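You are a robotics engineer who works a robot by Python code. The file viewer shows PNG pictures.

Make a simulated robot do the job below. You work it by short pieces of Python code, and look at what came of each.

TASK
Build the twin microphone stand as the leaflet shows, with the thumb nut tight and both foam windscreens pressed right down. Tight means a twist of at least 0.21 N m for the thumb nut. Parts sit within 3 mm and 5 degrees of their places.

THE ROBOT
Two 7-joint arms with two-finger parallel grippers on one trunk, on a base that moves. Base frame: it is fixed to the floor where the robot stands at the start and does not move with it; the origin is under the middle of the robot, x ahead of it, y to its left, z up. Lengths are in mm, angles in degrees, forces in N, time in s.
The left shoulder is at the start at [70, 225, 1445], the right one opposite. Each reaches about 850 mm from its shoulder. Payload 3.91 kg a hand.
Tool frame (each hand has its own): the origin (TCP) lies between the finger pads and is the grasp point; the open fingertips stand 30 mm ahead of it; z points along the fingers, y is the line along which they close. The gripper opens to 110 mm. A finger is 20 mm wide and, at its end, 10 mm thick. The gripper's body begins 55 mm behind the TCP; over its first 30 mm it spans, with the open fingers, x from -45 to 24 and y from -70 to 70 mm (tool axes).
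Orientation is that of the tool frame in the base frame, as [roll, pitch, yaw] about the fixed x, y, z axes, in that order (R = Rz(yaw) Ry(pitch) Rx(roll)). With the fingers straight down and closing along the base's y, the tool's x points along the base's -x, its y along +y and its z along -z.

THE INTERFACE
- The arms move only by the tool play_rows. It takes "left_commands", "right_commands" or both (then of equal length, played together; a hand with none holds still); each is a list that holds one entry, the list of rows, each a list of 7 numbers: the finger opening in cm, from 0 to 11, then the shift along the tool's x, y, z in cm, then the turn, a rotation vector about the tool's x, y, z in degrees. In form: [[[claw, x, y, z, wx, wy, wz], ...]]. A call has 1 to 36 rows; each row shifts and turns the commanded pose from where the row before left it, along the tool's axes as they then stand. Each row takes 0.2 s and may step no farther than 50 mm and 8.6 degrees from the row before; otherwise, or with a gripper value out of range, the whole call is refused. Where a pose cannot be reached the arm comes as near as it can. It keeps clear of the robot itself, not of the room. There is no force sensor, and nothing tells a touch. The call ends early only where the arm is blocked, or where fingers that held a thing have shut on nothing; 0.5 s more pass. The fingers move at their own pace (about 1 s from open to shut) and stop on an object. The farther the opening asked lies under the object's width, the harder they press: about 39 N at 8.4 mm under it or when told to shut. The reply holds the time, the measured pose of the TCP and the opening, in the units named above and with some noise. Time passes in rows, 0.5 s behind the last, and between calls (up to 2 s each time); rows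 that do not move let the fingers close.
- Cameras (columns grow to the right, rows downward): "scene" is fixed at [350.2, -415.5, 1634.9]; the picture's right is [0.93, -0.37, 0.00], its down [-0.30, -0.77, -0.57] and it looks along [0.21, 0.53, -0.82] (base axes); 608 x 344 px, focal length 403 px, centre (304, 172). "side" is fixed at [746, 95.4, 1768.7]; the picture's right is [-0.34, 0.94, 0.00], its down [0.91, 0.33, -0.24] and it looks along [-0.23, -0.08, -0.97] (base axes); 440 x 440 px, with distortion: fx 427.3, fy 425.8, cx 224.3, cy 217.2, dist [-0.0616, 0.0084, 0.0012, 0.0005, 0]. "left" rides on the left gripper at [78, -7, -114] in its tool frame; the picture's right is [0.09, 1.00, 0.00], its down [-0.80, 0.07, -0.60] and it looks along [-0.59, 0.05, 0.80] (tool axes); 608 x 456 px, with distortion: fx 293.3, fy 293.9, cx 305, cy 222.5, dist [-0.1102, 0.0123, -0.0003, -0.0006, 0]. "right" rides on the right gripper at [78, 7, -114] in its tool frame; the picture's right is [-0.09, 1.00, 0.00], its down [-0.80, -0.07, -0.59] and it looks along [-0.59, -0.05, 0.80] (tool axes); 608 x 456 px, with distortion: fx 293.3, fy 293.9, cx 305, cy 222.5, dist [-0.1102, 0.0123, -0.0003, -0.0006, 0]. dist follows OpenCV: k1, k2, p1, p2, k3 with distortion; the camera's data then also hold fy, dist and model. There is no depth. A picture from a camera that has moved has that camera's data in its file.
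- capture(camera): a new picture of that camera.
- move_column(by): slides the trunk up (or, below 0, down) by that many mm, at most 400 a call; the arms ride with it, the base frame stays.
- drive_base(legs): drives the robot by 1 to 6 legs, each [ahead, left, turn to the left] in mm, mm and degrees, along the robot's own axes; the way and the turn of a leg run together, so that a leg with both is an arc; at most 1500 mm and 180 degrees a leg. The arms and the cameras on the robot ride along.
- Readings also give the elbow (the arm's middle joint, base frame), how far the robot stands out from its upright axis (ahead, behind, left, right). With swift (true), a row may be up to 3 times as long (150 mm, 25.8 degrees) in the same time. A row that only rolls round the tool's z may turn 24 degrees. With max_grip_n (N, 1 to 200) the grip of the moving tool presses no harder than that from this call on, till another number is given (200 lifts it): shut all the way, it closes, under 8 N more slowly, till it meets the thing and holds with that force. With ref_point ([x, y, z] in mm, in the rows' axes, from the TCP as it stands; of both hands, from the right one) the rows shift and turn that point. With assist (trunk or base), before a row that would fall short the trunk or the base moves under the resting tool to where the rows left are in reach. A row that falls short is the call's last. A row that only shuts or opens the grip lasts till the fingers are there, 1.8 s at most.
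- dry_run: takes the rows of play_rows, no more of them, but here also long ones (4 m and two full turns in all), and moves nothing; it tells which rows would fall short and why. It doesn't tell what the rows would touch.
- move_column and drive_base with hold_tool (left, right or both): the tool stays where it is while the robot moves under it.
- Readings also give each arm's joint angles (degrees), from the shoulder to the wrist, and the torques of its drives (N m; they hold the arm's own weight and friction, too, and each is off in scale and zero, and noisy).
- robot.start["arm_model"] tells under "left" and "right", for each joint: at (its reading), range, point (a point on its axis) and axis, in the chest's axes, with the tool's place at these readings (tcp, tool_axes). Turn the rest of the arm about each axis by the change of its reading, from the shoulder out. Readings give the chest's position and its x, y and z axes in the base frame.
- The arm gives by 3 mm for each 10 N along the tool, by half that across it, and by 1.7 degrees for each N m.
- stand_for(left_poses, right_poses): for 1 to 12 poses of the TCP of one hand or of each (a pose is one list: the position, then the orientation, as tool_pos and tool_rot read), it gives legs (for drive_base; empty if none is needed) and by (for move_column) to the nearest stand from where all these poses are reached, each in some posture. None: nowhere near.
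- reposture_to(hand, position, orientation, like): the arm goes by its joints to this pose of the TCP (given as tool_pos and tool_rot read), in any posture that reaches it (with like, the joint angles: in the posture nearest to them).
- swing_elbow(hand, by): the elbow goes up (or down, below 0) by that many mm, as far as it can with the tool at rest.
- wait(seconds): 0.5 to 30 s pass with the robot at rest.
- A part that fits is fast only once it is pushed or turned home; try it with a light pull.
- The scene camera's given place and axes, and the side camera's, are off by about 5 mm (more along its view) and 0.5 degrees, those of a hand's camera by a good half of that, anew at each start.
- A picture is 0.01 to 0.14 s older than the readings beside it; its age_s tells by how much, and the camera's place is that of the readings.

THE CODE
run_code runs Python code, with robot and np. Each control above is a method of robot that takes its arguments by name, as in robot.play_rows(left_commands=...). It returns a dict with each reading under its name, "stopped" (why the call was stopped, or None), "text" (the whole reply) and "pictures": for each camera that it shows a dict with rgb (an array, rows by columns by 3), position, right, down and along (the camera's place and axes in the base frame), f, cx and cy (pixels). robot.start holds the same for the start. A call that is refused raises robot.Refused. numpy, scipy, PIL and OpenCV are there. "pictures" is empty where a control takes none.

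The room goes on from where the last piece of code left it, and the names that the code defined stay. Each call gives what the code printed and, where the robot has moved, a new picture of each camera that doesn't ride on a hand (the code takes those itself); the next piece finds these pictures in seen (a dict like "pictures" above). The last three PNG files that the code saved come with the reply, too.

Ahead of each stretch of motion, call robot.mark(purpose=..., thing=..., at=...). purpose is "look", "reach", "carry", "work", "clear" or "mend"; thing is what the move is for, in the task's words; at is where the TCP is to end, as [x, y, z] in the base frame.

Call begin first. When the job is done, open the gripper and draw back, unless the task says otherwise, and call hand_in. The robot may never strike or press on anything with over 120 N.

Request:
begin()

```text
The code runs in /workdir/runs/start0.
time: 0.0
left_tool_pos: [488.1, 372.8, 1037.9]
left_tool_rot: [-179.9, -0.1, -180.0]
left_gripper_width: 110.0
left_joint angles: [12.9, 12.3, 4.9, 89.0, 40.2, -106.9, -46.6]
left_joint torques: [11.86, 5.74, 1.74, 7.91, -0.04, -0.14, -0.07]
left_elbow: [151.6, 289.9, 1165.1]
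right_tool_pos: [364.0, -90.7, 1072.1]
right_tool_rot: [-179.9, -0.1, 180.0]
right_gripper_width: 109.8
right_joint angles: [-10.3, -8.8, -13.4, 119.3, -28.3, -113.5, 38.0]
right_joint torques: [6.29, -3.45, -1.88, 8.2, -0.04, -0.03, 0.09]
right_elbow: [36.8, -175.1, 1154.1]
trunk travel left (down, up): [-940.0, 0.0]
robot x, y, heading: [-0.4, -3.3, -0.3]
stands out: [541.0, 265.0, 443.0, 286.0]
chest position: [3.4, 1.9, 1445.5]
chest axes: [[1.0, 0.0, -0.0029], [0.0, 1.0, -0.001], [0.0029, 0.001, 1.0]]
at 0 s; pictures: scene, side
```

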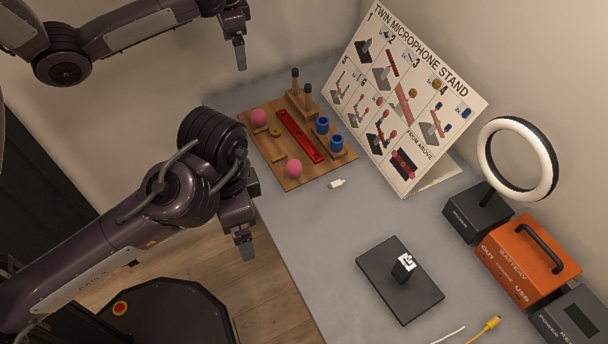

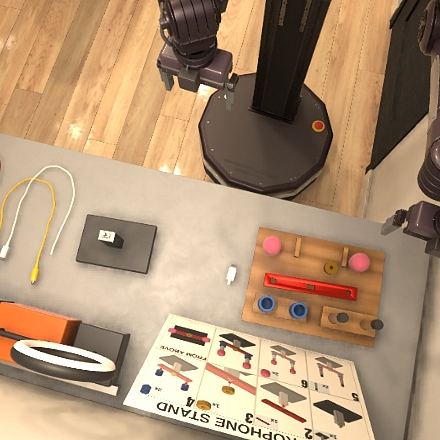

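```python
from PIL import Image
import cv2
print(robot.start.keys())
print(robot.start['text'])
print(robot.start['arm_model'])
P={}
for c in ['scene','side','left','right']:
    r=robot.capture(camera=c); P[c]=r['pictures'][c]
    print(c,{k:v for k,v in P[c].items() if k!='rgb'})
def save(rgb,name,box=None,s=3):
    im=Image.fromarray(np.asarray(rgb).astype(np.uint8))
    if box: im=im.crop(box)
    im=im.resize((int(im.width*s),int(im.height*s)),Image.LANCZOS); im.save(name)
save(P['scene']['rgb'],'a.png',(310,0,500,205),6)
save(P['left']['rgb'],'b.png',None,2)
save(P['right']['rgb'],'c.png',None,2)
```

```text
dict_keys(['stopped', 'text', 'time', 'left_tool_pos', 'left_tool_rot', 'left_gripper_width', 'left_joint angles', 'left_joint torques', 'left_elbow', 'right_tool_pos', 'right_tool_rot', 'right_gripper_width', 'right_joint angles', 'right_joint torques', 'right_elbow', 'trunk travel left (down, up)', 'robot x, y, heading', 'stands out', 'chest position', 'chest axes', 'pictures', 'arm_model'])
time: 0.0
left_tool_pos: [488.1, 372.8, 1037.9]
left_tool_rot: [-179.9, -0.1, -180.0]
left_gripper_width: 110.0
left_joint angles: [12.9, 12.3, 4.9, 89.0, 40.2, -106.9, -46.6]
left_joint torques: [11.86, 5.74, 1.74, 7.91, -0.04, -0.14, -0.07]
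left_elbow: [151.6, 289.9, 1165.1]
right_tool_pos: [364.0, -90.7, 1072.1]
right_tool_rot: [-179.9, -0.1, 180.0]
right_gripper_width: 109.8
right_joint angles: [-10.3, -8.8, -13.4, 119.3, -28.3, -113.5, 38.0]
right_joint torques: [6.29, -3.45, -1.88, 8.2, -0.04, -0.03, 0.09]
right_elbow: [36.8, -175.1, 1154.1]
trunk travel left (down, up): [-940.0, 0.0]
robot x, y, heading: [-0.4, -3.3, -0.3]
stands out: [541.0, 265.0, 443.0, 286.0]
chest position: [3.4, 1.9, 1445.5]
chest axes: [[1.0, 0.0, -0.0029], [0.0, 1.0, -0.001], [0.0029, 0.001, 1.0]]
{'left': {'at': [12.91, 12.26, 4.94, 88.99, 40.17, -106.87, -46.59], 'range': [[-66.0, 170.0], [-23.0, 147.0], [-147.0, 147.0], [2.0, 144.0], [-84.0, 84.0], [-115.0, 115.0], [-172.0, 172.0]], 'point': [[65.8, 153.5, 0.5], [65.8, 223.5, 0.6], [85.7, 242.7, -85.0], [151.4, 289.2, -280.0], [432.0, 318.4, -234.6], [481.2, 370.5, -212.5], [481.5, 370.6, -267.5]], 'axis': [[0.0, -1.0, -0.001], [0.9741, -0.0002, 0.2262], [-0.221, -0.2134, 0.9516], [0.1318, -0.9734, -0.1877], [-0.2039, -0.2119, 0.9558], [0.7265, -0.6872, 0.0026], [-0.0048, -0.0012, 1.0]], 'slides': [False, False, False, False, False, False, False], 'tcp': [482.1, 370.8, -402.5], 'tool_axes': [[-1.0, 0.0, -0.0048], [0.0, 1.0, 0.0012], [0.0048, 0.0012, -1.0]]}, 'right': {'at': [-10.35, -8.84, -13.37, 119.26, -28.27, -113.51, 38.02], 'range': [[-66.0, 170.0], [-23.0, 147.0], [-147.0, 147.0], [2.0, 144.0], [-84.0, 84.0], [-115.0, 115.0], [-172.0, 172.0]], 'point': [[65.8, -156.5, 0.2], [65.8, -226.5, 0.1], [50.1, -212.6, -87.4], [32.7, -175.5, -294.3], [303.0, -135.3, -211.2], [357.1, -93.0, -180.9], [357.4, -92.9, -235.9]], 'axis': [[0.0, -1.0, -0.001], [-0.9843, -0.0002, 0.1768], [-0.1747, 0.1547, -0.9724], [0.2012, -0.9611, -0.189], [0.3187, 0.2467, -0.9152], [0.6158, -0.7879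, 0.0021], [0.0048, 0.0011, -1.0]], 'slides': [False, False, False, False, False, False, False], 'tcp': [358.0, -92.8, -370.9], 'tool_axes': [[-1.0, 0.0001, -0.0048], [0.0001, 1.0, 0.0011], [0.0048, 0.0011, -1.0]]}}
scene {'position': array([ 350.2, -415.5, 1634.9]), 'right': array([ 0.9292, -0.3697,  0.    ]), 'down': array([-0.3047, -0.7658, -0.5663]), 'along': array([ 0.2093,  0.5261, -0.8242]), 'f': 402.6, 'cx': 304.0, 'cy': 172.0, 'age_s': 0.075}
side {'position': array([ 746. ,   95.4, 1768.7]), 'right': array([-0.339 ,  0.9408,  0.    ]), 'down': array([ 0.9131,  0.329 , -0.2407]), 'along': array([-0.2264, -0.0816, -0.9706]), 'f': 427.3, 'cx': 224.3, 'cy': 217.2, 'fy': 425.8, 'dist': array([-0.0616,  0.0084,  0.0012,  0.0005,  0.    ]), 'model': 'radial', 'age_s': 0.054}
left {'position': array([ 410.5,  366.3, 1152.1]), 'right': array([-0.0877,  0.9961, -0.0014]), 'down': array([0.8012, 0.0714, 0.5942]), 'along': array([ 0.5919,  0.051 , -0.8044]), 'f': 293.3, 'cx': 305.0, 'cy': 222.5, 'fy': 293.9, 'dist': array([-0.1102,  0.0123, -0.0003, -0.0006,  0.    ]), 'model': 'radial', 'age_s': 0.045}
right {'position': array([ 285.8,  -83.4, 1185.7]), 'right': array([ 0.0879,  0.9961, -0.0011]), 'down': array([ 0.8016, -0.0701,  0.5937]), 'along': array([ 0.5913, -0.0531, -0.8047]), 'f': 293.3, 'cx': 305.0, 'cy': 222.5, 'fy': 293.9, 'dist': array([-0.1102,  0.0123, -0.0003, -0.0006,  0.    ]), 'model': 'radial', 'age_s': 0.036}
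at 0 s; pictures: a.png, b.png, c.png
```

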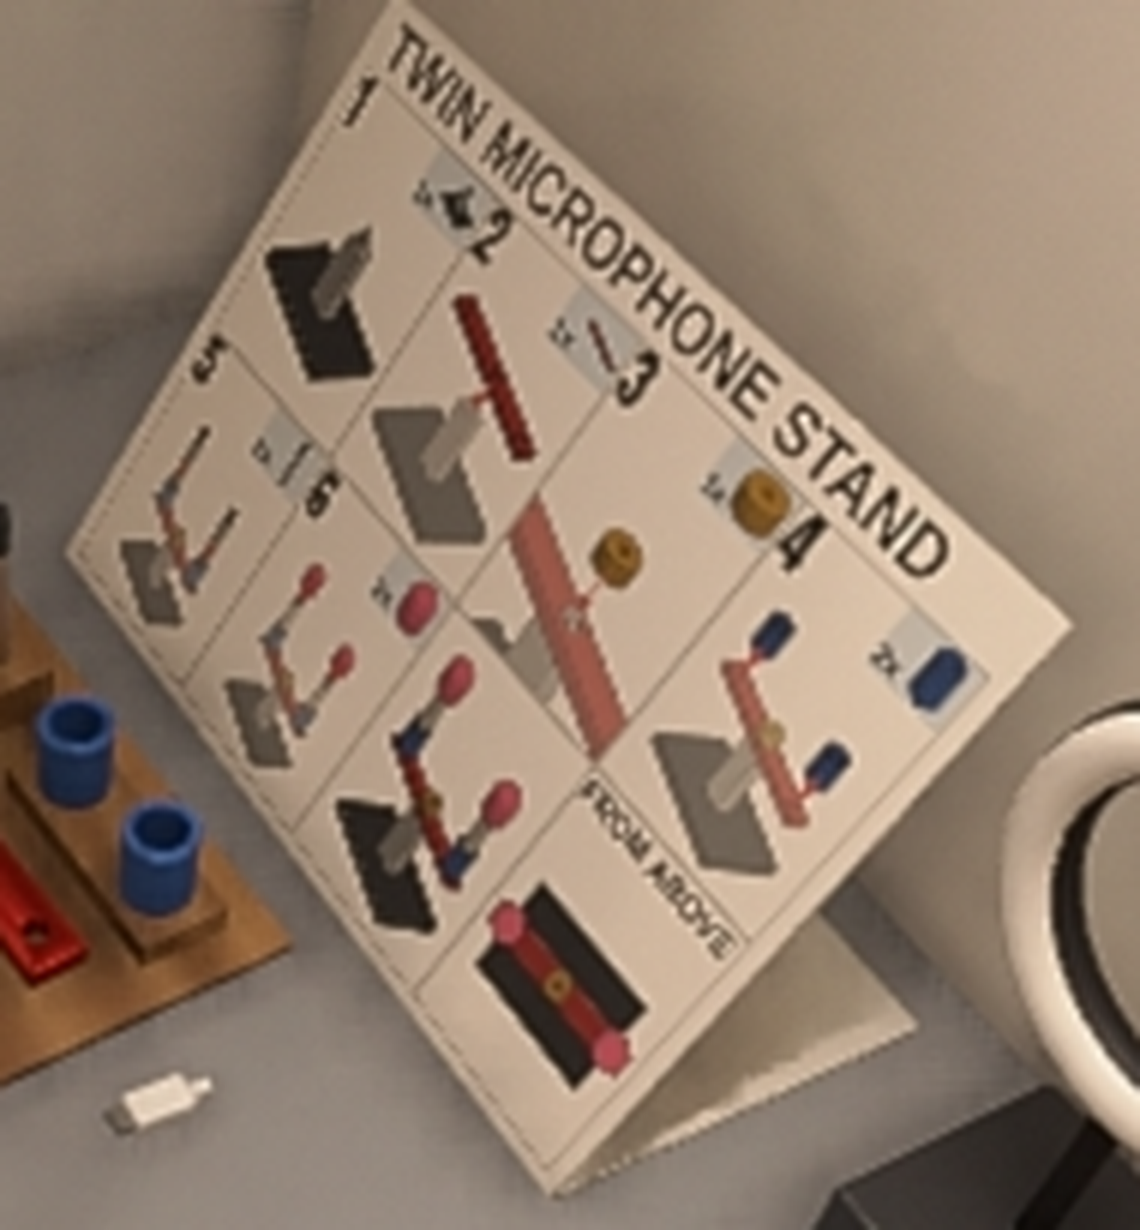

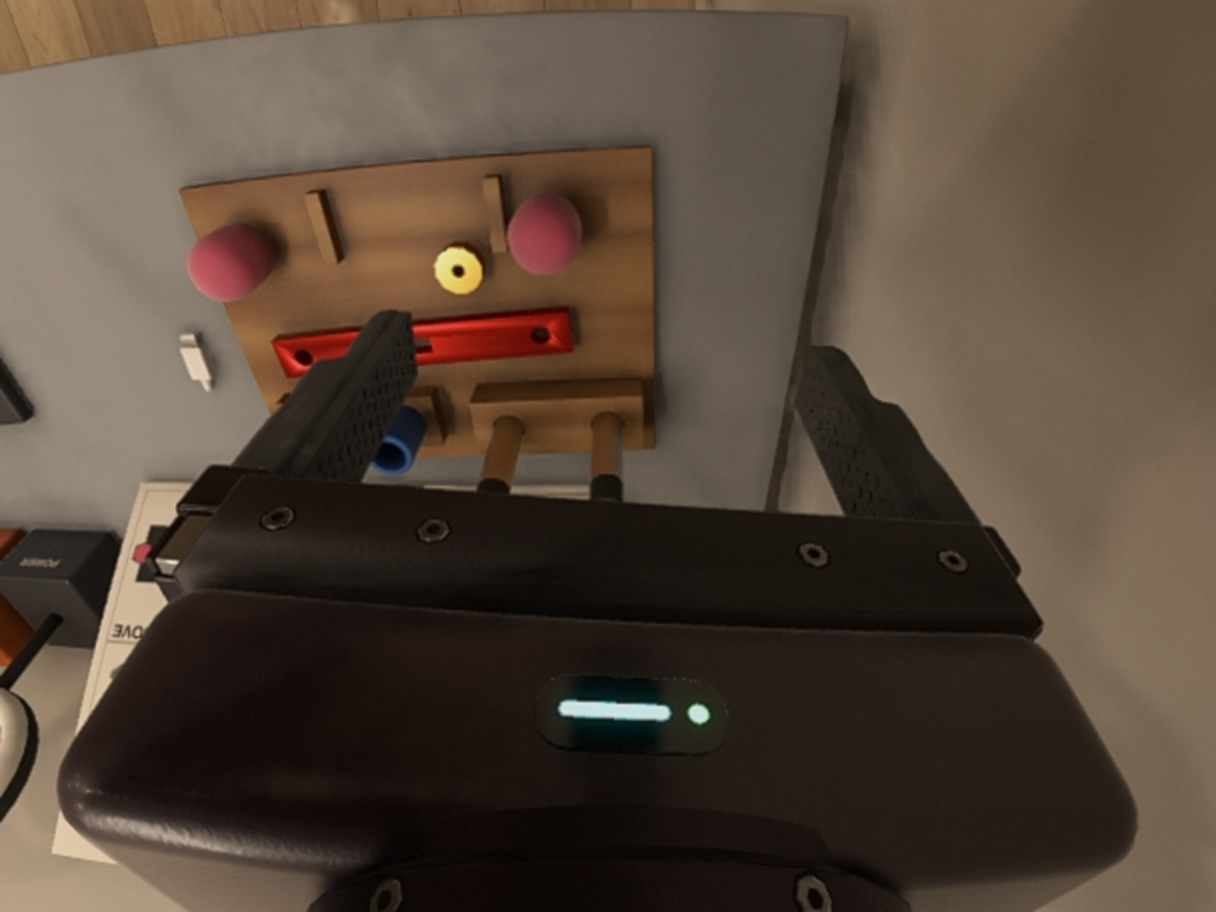

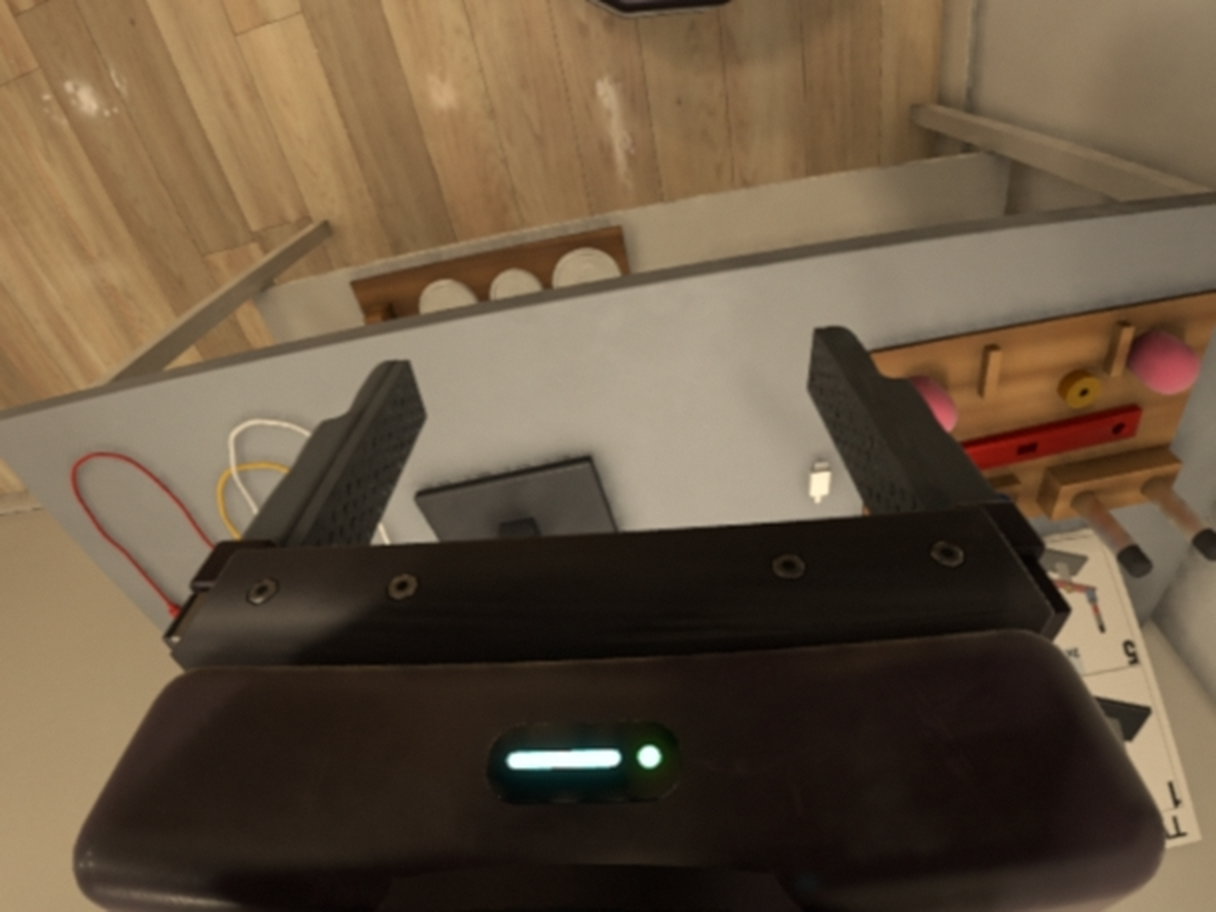

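```python
def cap(c,n=6):
    acc=None
    for i in range(n):
        p=robot.capture(camera=c)['pictures'][c]
        acc=p['rgb'].astype(float) if acc is None else acc+p['rgb']
    p=dict(p); p['rgb']=(acc/n).round().astype(np.uint8); return p
for c in P: P[c]=cap(c,10)
P0=dict(P)
save(P['side']['rgb'][::-1,::-1],'a.png',(55,0,325,135),5)
save(P['side']['rgb'],'b.png',(230,215,400,355),7)
save(P['scene']['rgb'],'c.png',(225,55,375,200),7)
```

```text
at 0 s; pictures: a.png, b.png, c.png
```

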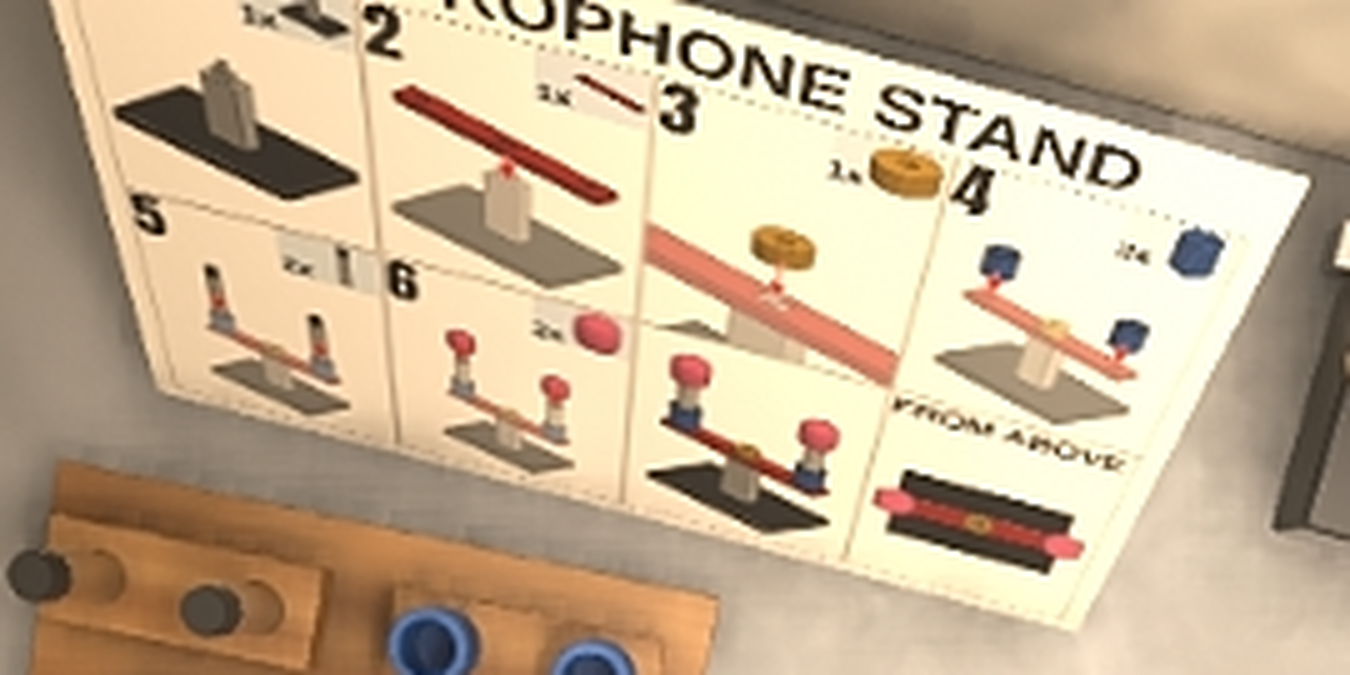

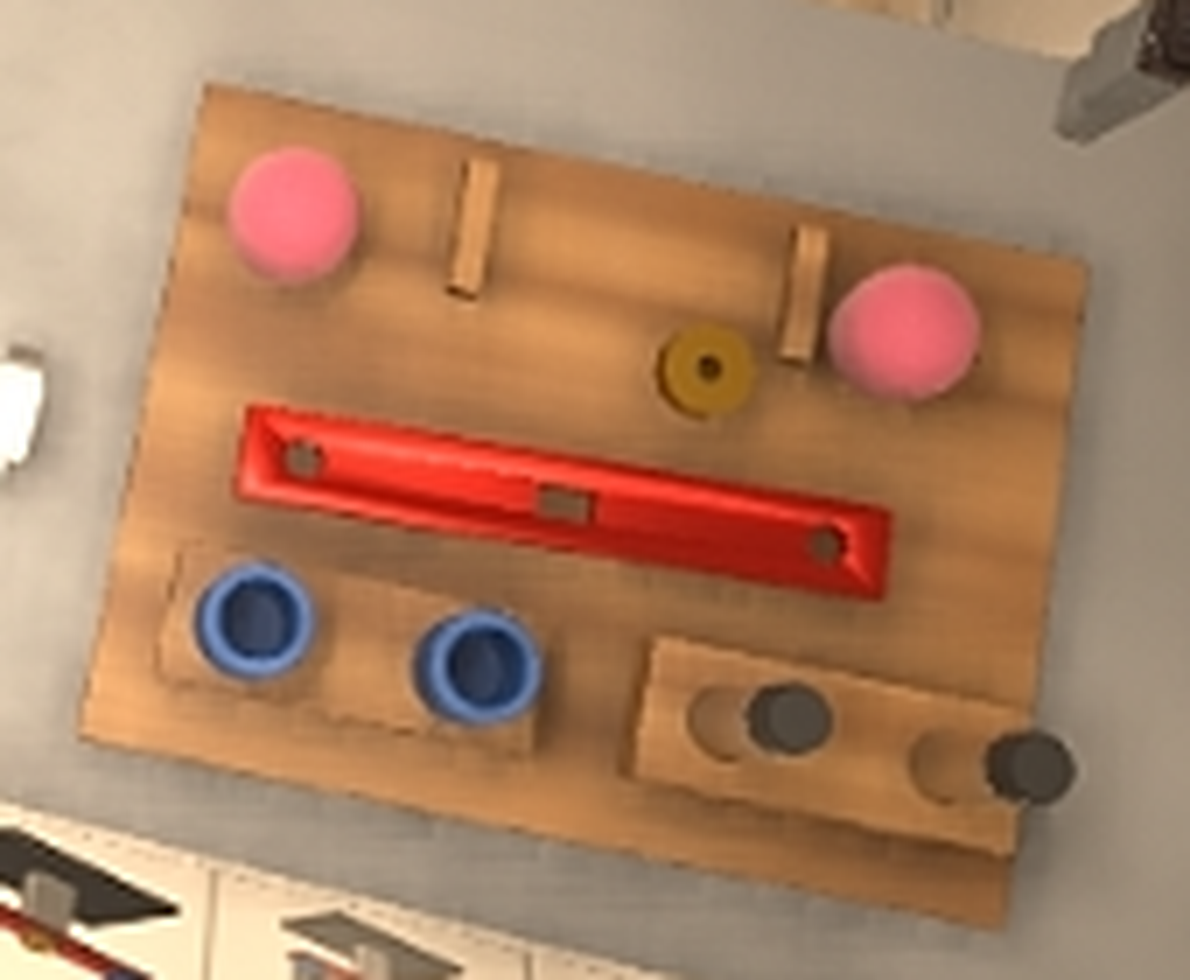

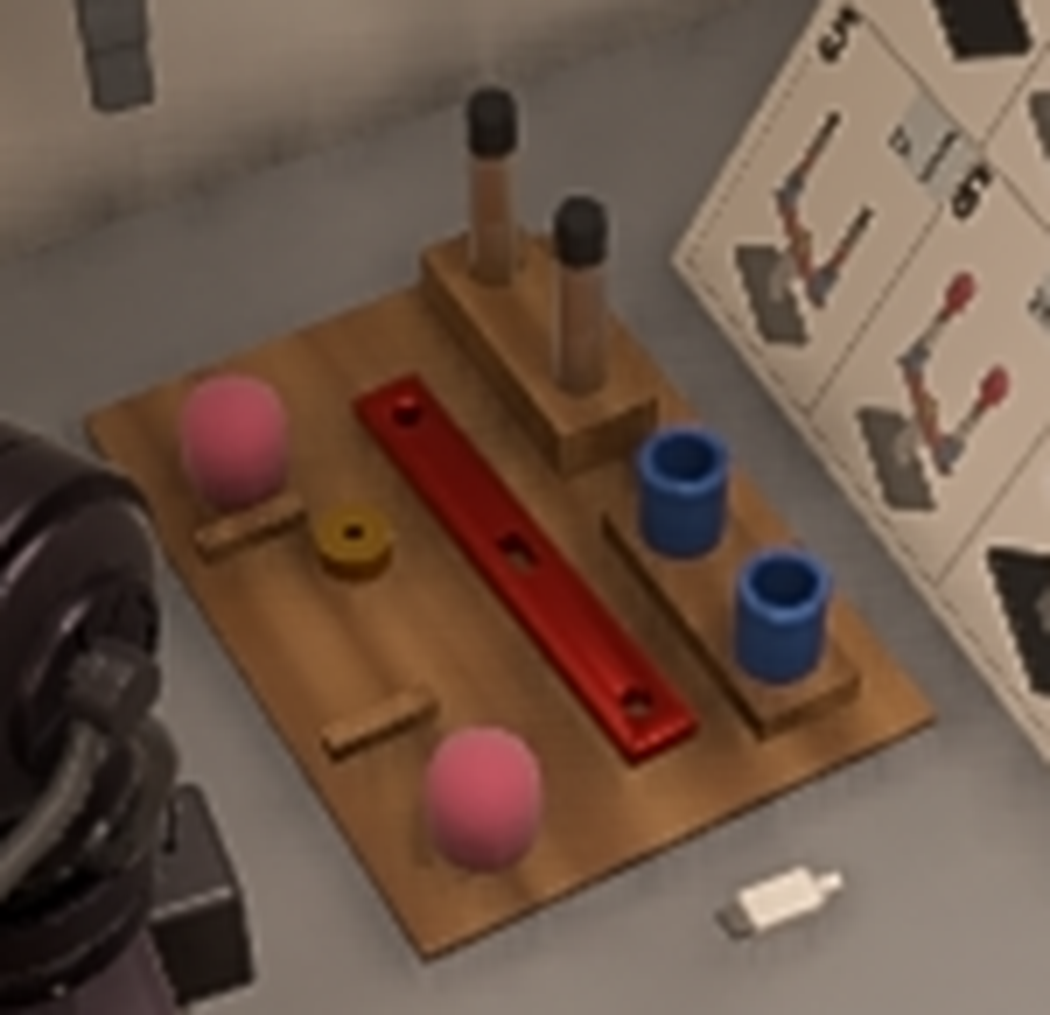

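```python
save(P['side']['rgb'],'a.png',(65,200,170,285),10)
save(P['scene']['rgb'],'b.png',(345,225,455,335),9)
save(P['left']['rgb'],'c.png',(80,60,340,260),5)
```

```text
at 0 s; pictures: a.png, b.png, c.png
```

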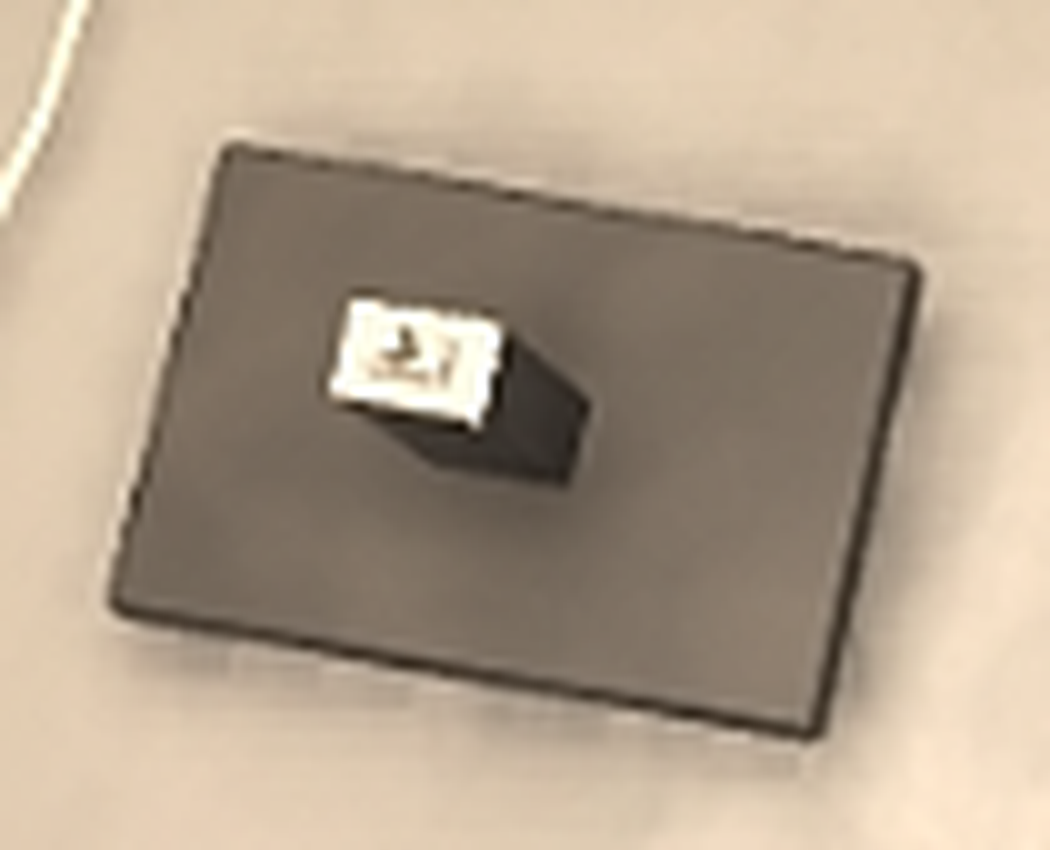

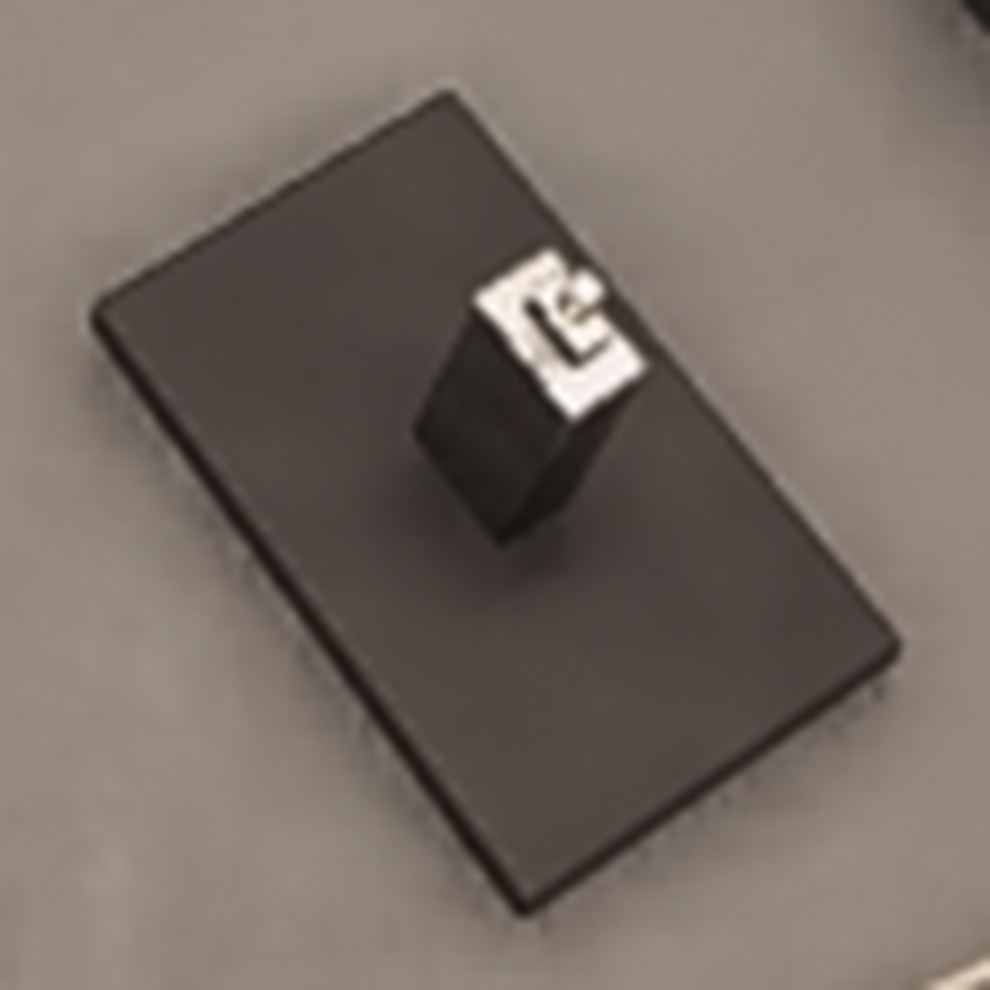

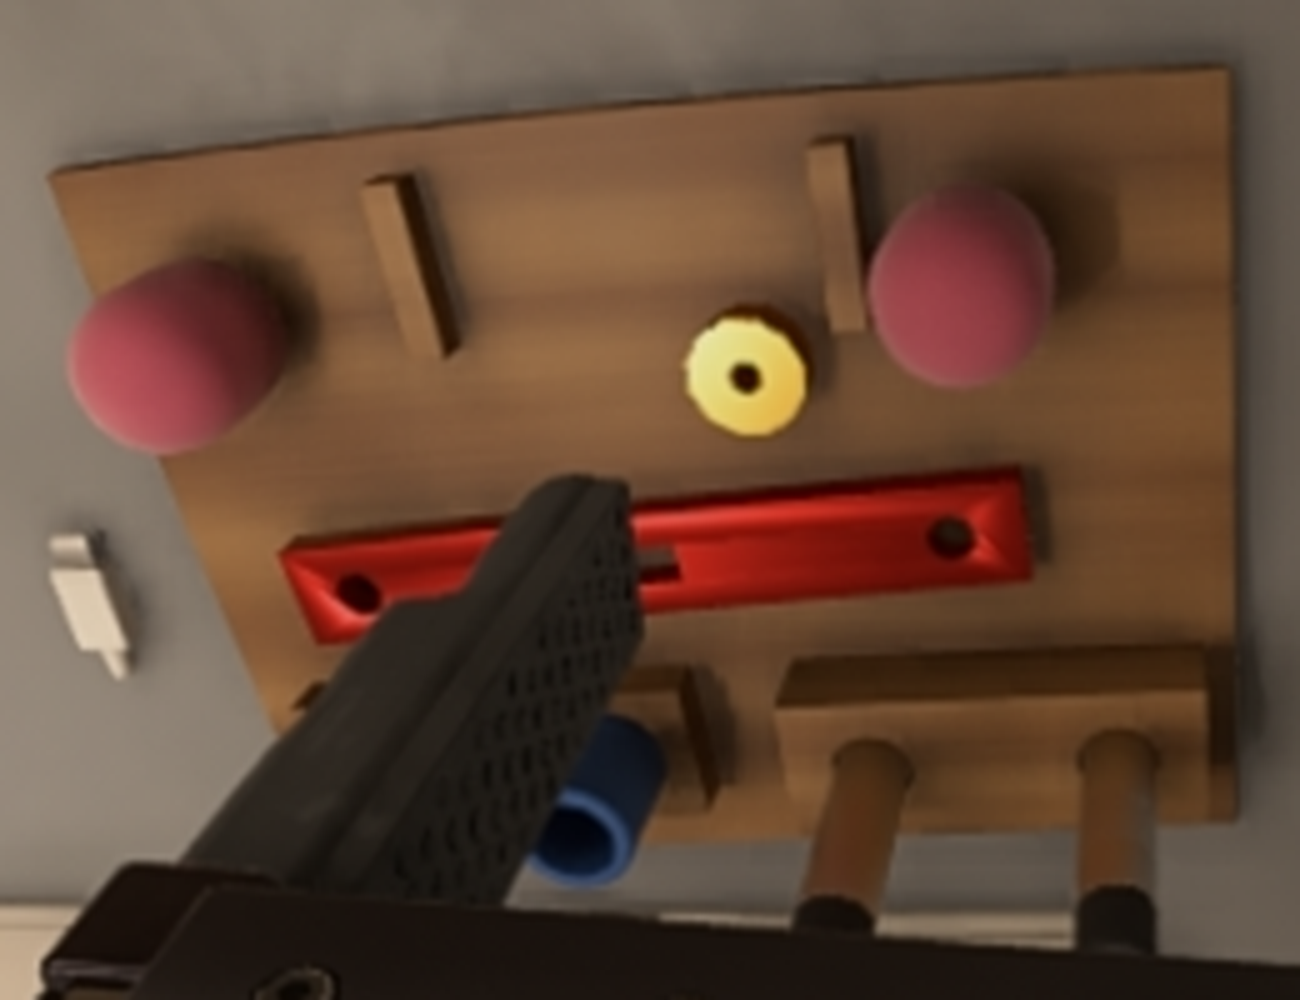

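```python
from scipy.spatial.transform import Rotation as Rot
from scipy.optimize import least_squares
np.set_printoptions(precision=2,suppress=True,linewidth=150)
def camR(p): 
    M=np.array([p['right'],p['down'],p['along']]).T
    u,s,vt=np.linalg.svd(M); return u@vt
def Kd(p):
    K=np.array([[p['f'],0,p['cx']],[0,p.get('fy',p['f']),p['cy']],[0,0,1.]]); return K,np.array(p.get('dist',np.zeros(5)),float)
def proj(p,X):
    X=np.atleast_2d(np.array(X,float)); Xc=(X-p['position'])@camR(p)
    K,d=Kd(p); x=Xc[:,0]/Xc[:,2]; y=Xc[:,1]/Xc[:,2]; r2=x*x+y*y
    k=1+d[0]*r2+d[1]*r2*r2
    xd=x*k+2*d[2]*x*y+d[3]*(r2+2*x*x); yd=y*k+d[2]*(r2+2*y*y)+2*d[3]*x*y
    return np.c_[K[0,0]*xd+K[0,2],K[1,1]*yd+K[1,2]]
def ray(p,uv):
    K,d=Kd(p); q=cv2.undistortPointsIter(np.array([[uv]],float),K,d,None,None,(3,50,1e-9))[0,0]
    v=camR(p)@np.array([q[0],q[1],1.]); return v/np.linalg.norm(v)
def onz(p,uv,z):
    v=ray(p,uv); o=np.array(p['position']); return o+v*(z-o[2])/v[2]
def tri(obs):
    A=np.zeros((3,3));b=np.zeros(3)
    for p,uv in obs:
        v=ray(p,uv);M=np.eye(3)-np.outer(v,v);A+=M;b+=M@p['position']
    X=np.linalg.solve(A,b)
    return X,[ (proj(p,X)[0]-uv).round(1).tolist() for p,uv in obs]
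def cr(x0,y0,s): return lambda X,Y:np.array([x0+X/s,y0+Y/s])
sc=cr(225,55,7);sd=cr(230,215,7);lf=cr(80,60,5);rt=cr(0,0,2);sd2=cr(65,200,10);sc2=cr(345,225,9)
OBS={
'tray_n-':dict(scene=sc(428,957),side=sd(207,86),left=lf(50,175)),
'tray_n+':dict(scene=sc(85,420),side=sd(1088,262),left=lf(1230,68)),
'tray_f+':dict(side=sd(1005,928),left=lf(1237,820)),
'tray_f-':dict(scene=sc(935,713),side=sd(80,737)),
'nut':dict(scene=sc(353,533),side=sd(709,368),left=lf(745,377),right=rt(1083,392)),
'bar_h+':dict(scene=sc(405,412),side=sd(826,545),left=lf(951,537),right=rt(1119,428)),
'bar_h-':dict(scene=sc(638,703),side=sd(303,458),left=lf(358,593)),
'bar_m':dict(scene=sc(517,551),side=sd(565,503),right=rt(1027,448)),
'bar_n-':dict(scene=sc(635,755),side=sd(248,406),left=lf(279,553)),
'bar_n+':dict(scene=sc(355,400),side=sd(893,511),left=lf(1020,470)),
'bar_f+':dict(scene=sc(416,373),side=sd(884,600),left=lf(1031,578)),
'bar_f-':dict(scene=sc(697,722),side=sd(236,497),left=lf(318,644)),
'clipA':dict(scene=sc(783,580),side=sd(256,619)),
'clipB':dict(scene=sc(683,456),side=sd(485,666),left=lf(578,838)),
'micA':dict(scene=sc(581,213),side=sd(793,718),right=rt(1138,567)),
'micB':dict(scene=sc(492,103),side=sd(1035,768)),
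'base_n-':dict(scene=sc2(524,905),side=sd2(228,146),right=rt(417,497)),
'base_n+':dict(scene=sc2(95,310),side=sd2(915,266),right=rt(591,460)),
'base_f+':dict(scene=sc2(448,90),side=sd2(815,733)),
'base_f-':dict(scene=sc2(900,645),side=sd2(112,603)),
'post_n-':dict(scene=sc2(572,416),side=sd2(350,298)),
'post_n+':dict(scene=sc2(474,296),side=sd2(505,322)),
'post_f+':dict(scene=sc2(553,249),side=sd2(482,425)),
'post_f-':dict(scene=sc2(646,366),side=sd2(330,397)),
}
for k,o in OBS.items():
    print(k,*tri([(P0[c],uv) for c,uv in o.items()]))
def adj(p,d):
    q=dict(p); R=camR(p)@Rot.from_rotvec(np.radians(d[3:6])).as_matrix()
    q['position']=np.array(p['position'])+camR(p)@d[:3]; q['right'],q['down'],q['along']=R.T; return q
cams=['scene','side','left','right']; keys=list(OBS)
sig={'scene':[4,4,7,.4,.4,.4],'side':[4,4,7,.4,.4,.4],'left':[2,2,3,.25,.25,.25],'right':[2,2,3,.25,.25,.25]}
def res(x):
    r=[];Q={c:adj(P0[c],x[6*i:6*i+6]) for i,c in enumerate(cams)}
    for i,c in enumerate(cams): r+=list(x[6*i:6*i+6]/sig[c])
    for j,k in enumerate(keys):
        X=x[24+3*j:27+3*j]
        for c,uv in OBS[k].items(): r+=list((proj(Q[c],X)[0]-uv)/0.4)
    return np.array(r)
x0=np.r_[np.zeros(24),np.concatenate([tri([(P0[c],uv) for c,uv in OBS[k].items()])[0] for k in keys])]
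s=least_squares(res,x0,loss='soft_l1'); print(s.cost); print(s.x[:24].reshape(4,6))
for j,k in enumerate(keys): print(k,s.x[24+3*j:27+3*j])
```

```text
tray_n- [507.54  96.72 773.87] [[0.7, -0.9], [-0.9, -0.8], [1.4, -1.1]]
tray_n+ [465.73 398.12 768.4 ] [[0.1, -0.9], [-1.7, 0.2], [1.7, -1.9]]
tray_f+ [685.52 427.49 779.22] [[-0.8, -0.5], [1.1, 0.5]]
tray_f- [727.15 131.32 764.09] [[0.4, 0.1], [0.4, -0.3]]
nut [546.24 282.29 795.87] [[0.8, -2.7], [-0.6, -1.0], [0.3, 0.3], [-2.7, -2.8]]
bar_h+ [587.46 335.18 794.86] [[0.9, -2.6], [-0.3, -1.4], [0.4, 0.7], [-2.8, -2.7]]
bar_h- [618.23 165.76 787.04] [[0.8, -1.2], [-1.1, -1.0], [1.5, -1.5]]
bar_m [603.52 252.01 793.13] [[1.0, -2.7], [-0.2, -1.0], [-2.6, -2.6]]
bar_n- [607.85 143.94 786.12] [[0.8, -1.0], [-0.9, -1.0], [1.4, -1.2]]
bar_n+ [570.03 353.99 782.5 ] [[0.3, -0.7], [-1.5, -0.6], [1.8, -0.7]]
bar_f+ [599.32 358.36 784.49] [[0.6, -1.2], [-1.6, -0.6], [1.6, -1.8]]
bar_f- [636.57 149.51 786.31] [[1.2, -1.2], [-0.9, -1.4], [1.6, -1.5]]
clipA [675.73 168.85 825.04] [[0.5, 0.1], [0.5, -0.4]]
clipB [665.7  236.68 831.59] [[1.0, -1.0], [-0.6, -0.9], [0.9, -1.7]]
micA [654.9  314.99 895.42] [[1.0, -2.3], [-0.5, -1.2], [-1.8, -2.6]]
micB [645.55 391.23 881.59] [[0.1, 0.0], [0.1, -0.1]]
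base_n- [ 619.76 -295.81  783.45] [[1.9, -2.4], [0.7, -0.2], [-2.4, -2.2]]
base_n+ [ 591.09 -130.69  782.94] [[1.3, -2.3], [0.2, -0.4], [-2.0, -2.3]]
base_f+ [ 701.3  -111.92  774.38] [[0.6, 0.1], [0.6, -0.3]]
base_f- [ 729.93 -279.38  776.09] [[0.8, 0.2], [0.6, -0.3]]
post_n- [ 651.85 -223.92  865.16] [[1.1, 0.2], [0.9, -0.4]]
post_n+ [ 645.52 -190.6   863.97] [[0.7, 0.2], [0.6, -0.3]]
post_f+ [ 668.19 -186.8   862.59] [[0.7, 0.2], [0.6, -0.3]]
post_f- [ 673.43 -219.58  863.98] [[1.0, 0.2], [0.9, -0.4]]
13.47623862033572
[[ 3.52 -1.47  0.02  0.37 -0.05  0.01]
 [ 1.6  -0.64  5.42  0.04 -0.05  0.01]
 [ 0.11  1.29 -0.32 -0.14  0.06  0.05]
 [-0.59 -1.65 -0.29  0.08 -0.24 -0.09]]
tray_n- [509.23  99.05 780.4 ]
tray_n+ [468.02 396.19 780.6 ]
tray_f+ [683.92 425.76 784.29]
tray_f- [725.83 129.61 781.34]
nut [547.09 282.74 797.84]
bar_h+ [587.99 335.41 796.95]
bar_h- [618.82 167.25 794.41]
bar_m [603.71 251.96 795.63]
bar_n- [608.5  145.65 793.04]
bar_n+ [569.97 352.92 791.94]
bar_f+ [599.48 357.31 794.51]
bar_f- [637.07 151.   793.66]
clipA [675.51 166.44 841.07]
clipB [665.82 237.64 838.52]
micA [655.19 314.72 896.61]
micB [645.65 383.26 899.64]
base_n- [ 618.94 -293.46  787.22]
base_n+ [ 590.73 -129.48  786.3 ]
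base_f+ [ 700.74 -109.31  788.03]
base_f- [ 729.   -274.55  788.34]
post_n- [ 652.17 -219.98  875.4 ]
post_n+ [ 645.97 -187.08  874.44]
post_f+ [ 668.31 -183.34  873.27]
post_f- [ 673.45 -215.69  874.41]
at 0 s; pictures: none, as the robot has not moved
```

```python
BA=s.x.copy(); PT={k:BA[24+3*j:27+3*j] for j,k in enumerate(keys)}; CD={c:BA[6*i:6*i+6] for i,c in enumerate(cams)}
def capf(c,n=20):
    acc=0
    for i in range(n):
        p=robot.capture(camera=c)['pictures'][c]; acc=acc+p['rgb'].astype(np.float32)
    return acc/n
a=capf('scene',20)
f=cr(310,0,6)
src=np.float32([f(398,-5),f(1073,625),f(552,1192),f(65,552)])-0.5
W,H=1500,1080
M=cv2.getPerspectiveTransform(src,np.float32([[0,0],[W,0],[W,H],[0,H]]))
o=cv2.warpPerspective(a,M,(W,H),flags=cv2.INTER_LANCZOS4)
save(np.clip(o*1.2,0,255),'a.png',None,1)
print(robot.capture(camera='left')['text'])
```

```text
taken
at 0 s; pictures: a.png
```

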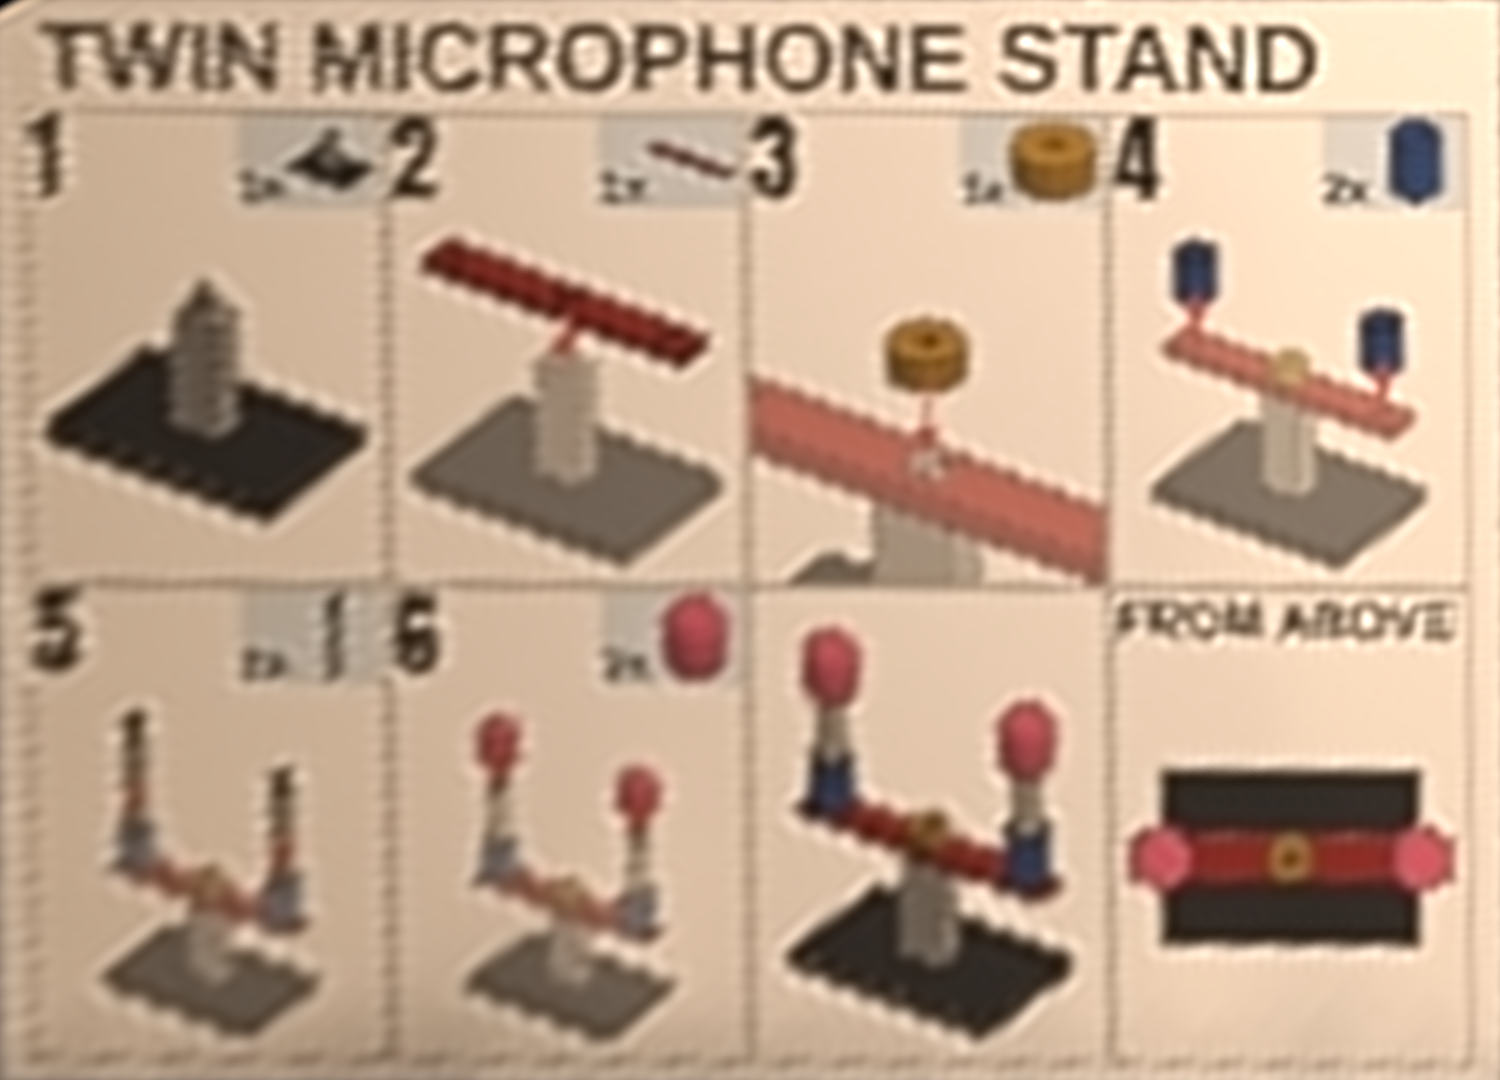

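```python
Q0={c:adj(P0[c],CD[c]) for c in cams}
for uv in [(0,133),(200,178),(360,216),(430,240),(415,400)]: print('table edge',onz(Q0['side'],uv,778))
for uv in [(0,36),(423,8),(390,255)]: print('table edge L',onz(Q0['left'],uv,778))
print('ring',tri([(Q0['scene'],(518,160)),(Q0['side'],(64,360))]))
print('ring ends',tri([(Q0['scene'],(483,135)),(Q0['side'],(114,370))]))
print('leaf',tri([(Q0['scene'],f(552,1192)),(Q0['side'],(170,314))]),tri([(Q0['scene'],f(1073,625)),(Q0['side'],(123,405))]),tri([(Q0['scene'],f(65,552)),(Q0['side'],(353,362))]))
print('foamA',tri([(Q0['scene'],sc(483,798)),(Q0['side'],sd(294,215)),(Q0['left'],lf(180,355))]))
print('foamB',tri([(Q0['scene'],sc(235,443)),(Q0['side'],sd(905,332)),(Q0['left'],lf(962,285)),(Q0['right'],rt(1163,361))]))
for z in (0,150,250): print('robot base front',z,onz(Q0['side'],(275,200),z),onz(Q0['right'],(320,9),z))
print([robot.capture(camera='left')['pictures']['left']['position'] for i in range(4)])
print(robot.capture(camera='left').keys())
L=[[604,252,812,180,0,100],[660,-202,905,180,0,100],[547,283,813,180,0,190],[676,166,850,180,0,190],[646,383,890,180,0,190],[646,383,1000,180,0,190],[675,-286,950,180,0,190],[675,-286,1100,180,0,190],[510,345,825,180,0,190]]
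Rr=Rot.from_matrix(Rot.from_euler('z',9.8,degrees=True).as_matrix()@np.array([[np.sin(np.radians(18)),0,np.cos(np.radians(18))],[0,-1,0],[np.cos(np.radians(18)),0,-np.sin(np.radians(18))]]))
print(Rr.as_euler('xyz',degrees=True))
print(robot.stand_for(left_poses=L))
print(robot.stand_for(left_poses=L,right_poses=[[648,-204,828]+list(Rr.as_euler('xyz',degrees=True))]))
save(P0['side']['rgb'],'a.png',None,2.5); save(P0['scene']['rgb'],'b.png',None,2.2)
```

```text
table edge [ 497.96 -602.93  778.  ]
table edge [440.62 -76.89 778.  ]
table edge [400.58 316.54 778.  ]
table edge [400.27 491.04 778.  ]
table edge [761.03 545.22 778.  ]
table edge L [436.74  -9.19 778.  ]
table edge L [387.61 493.84 778.  ]
table edge L [746.37 545.86 778.  ]
ring (array([ 897.28, -139.47, 1019.22]), [[-2.2, -0.1], [-2.2, 1.1]])
ring ends (array([ 884.5 ,  -55.8 , 1006.23]), [[-1.8, -0.1], [-1.8, 1.0]])
leaf (array([767.85, -26.39, 781.65]), [[-0.2, -0.0], [-0.2, 0.1]]) (array([ 920.25,  -12.44, 1039.66]), [[0.1, 0.0], [0.1, -0.1]]) (array([728.61, 392.01, 780.22]), [[0.0, 0.0], [0.0, -0.0]])
foamA (array([546.52, 139.62, 805.93]), [[-0.0, 0.0], [0.1, 0.1], [-0.2, -0.0]])
foamB (array([516.5 , 337.4 , 806.81]), [[-0.2, -0.3], [-0.1, 0.1], [0.1, -0.7], [-0.6, 0.3]])
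robot base front 0 [185.89 125.1    0.  ] [259.48 -36.43   0.  ]
robot base front 150 [233.33 122.65 150.  ] [262.62 -42.44 150.  ]
robot base front 250 [264.96 121.01 250.  ] [264.71 -46.44 250.  ]
[array([ 410.5,  366.3, 1152.1]), array([ 410.5,  366.3, 1152.1]), array([ 410.5,  366.3, 1152.1]), array([ 410.5,  366.3, 1152.1])]
dict_keys(['stopped', 'text', 'taken', 'pictures'])
[180.  -72.    9.8]
{'stopped': None, 'text': 'legs: [[225.0, -225.0, 0.0]]\nby: -300.0', 'legs': [[225.0, -225.0, 0.0]], 'by': -300.0, 'pictures': {}}
{'stopped': None, 'text': 'legs: [[225.0, -225.0, 0.0]]\nby: -300.0', 'legs': [[225.0, -225.0, 0.0]], 'by': -300.0, 'pictures': {}}
at 0 s; pictures: scene, side, a.png, b.png
```

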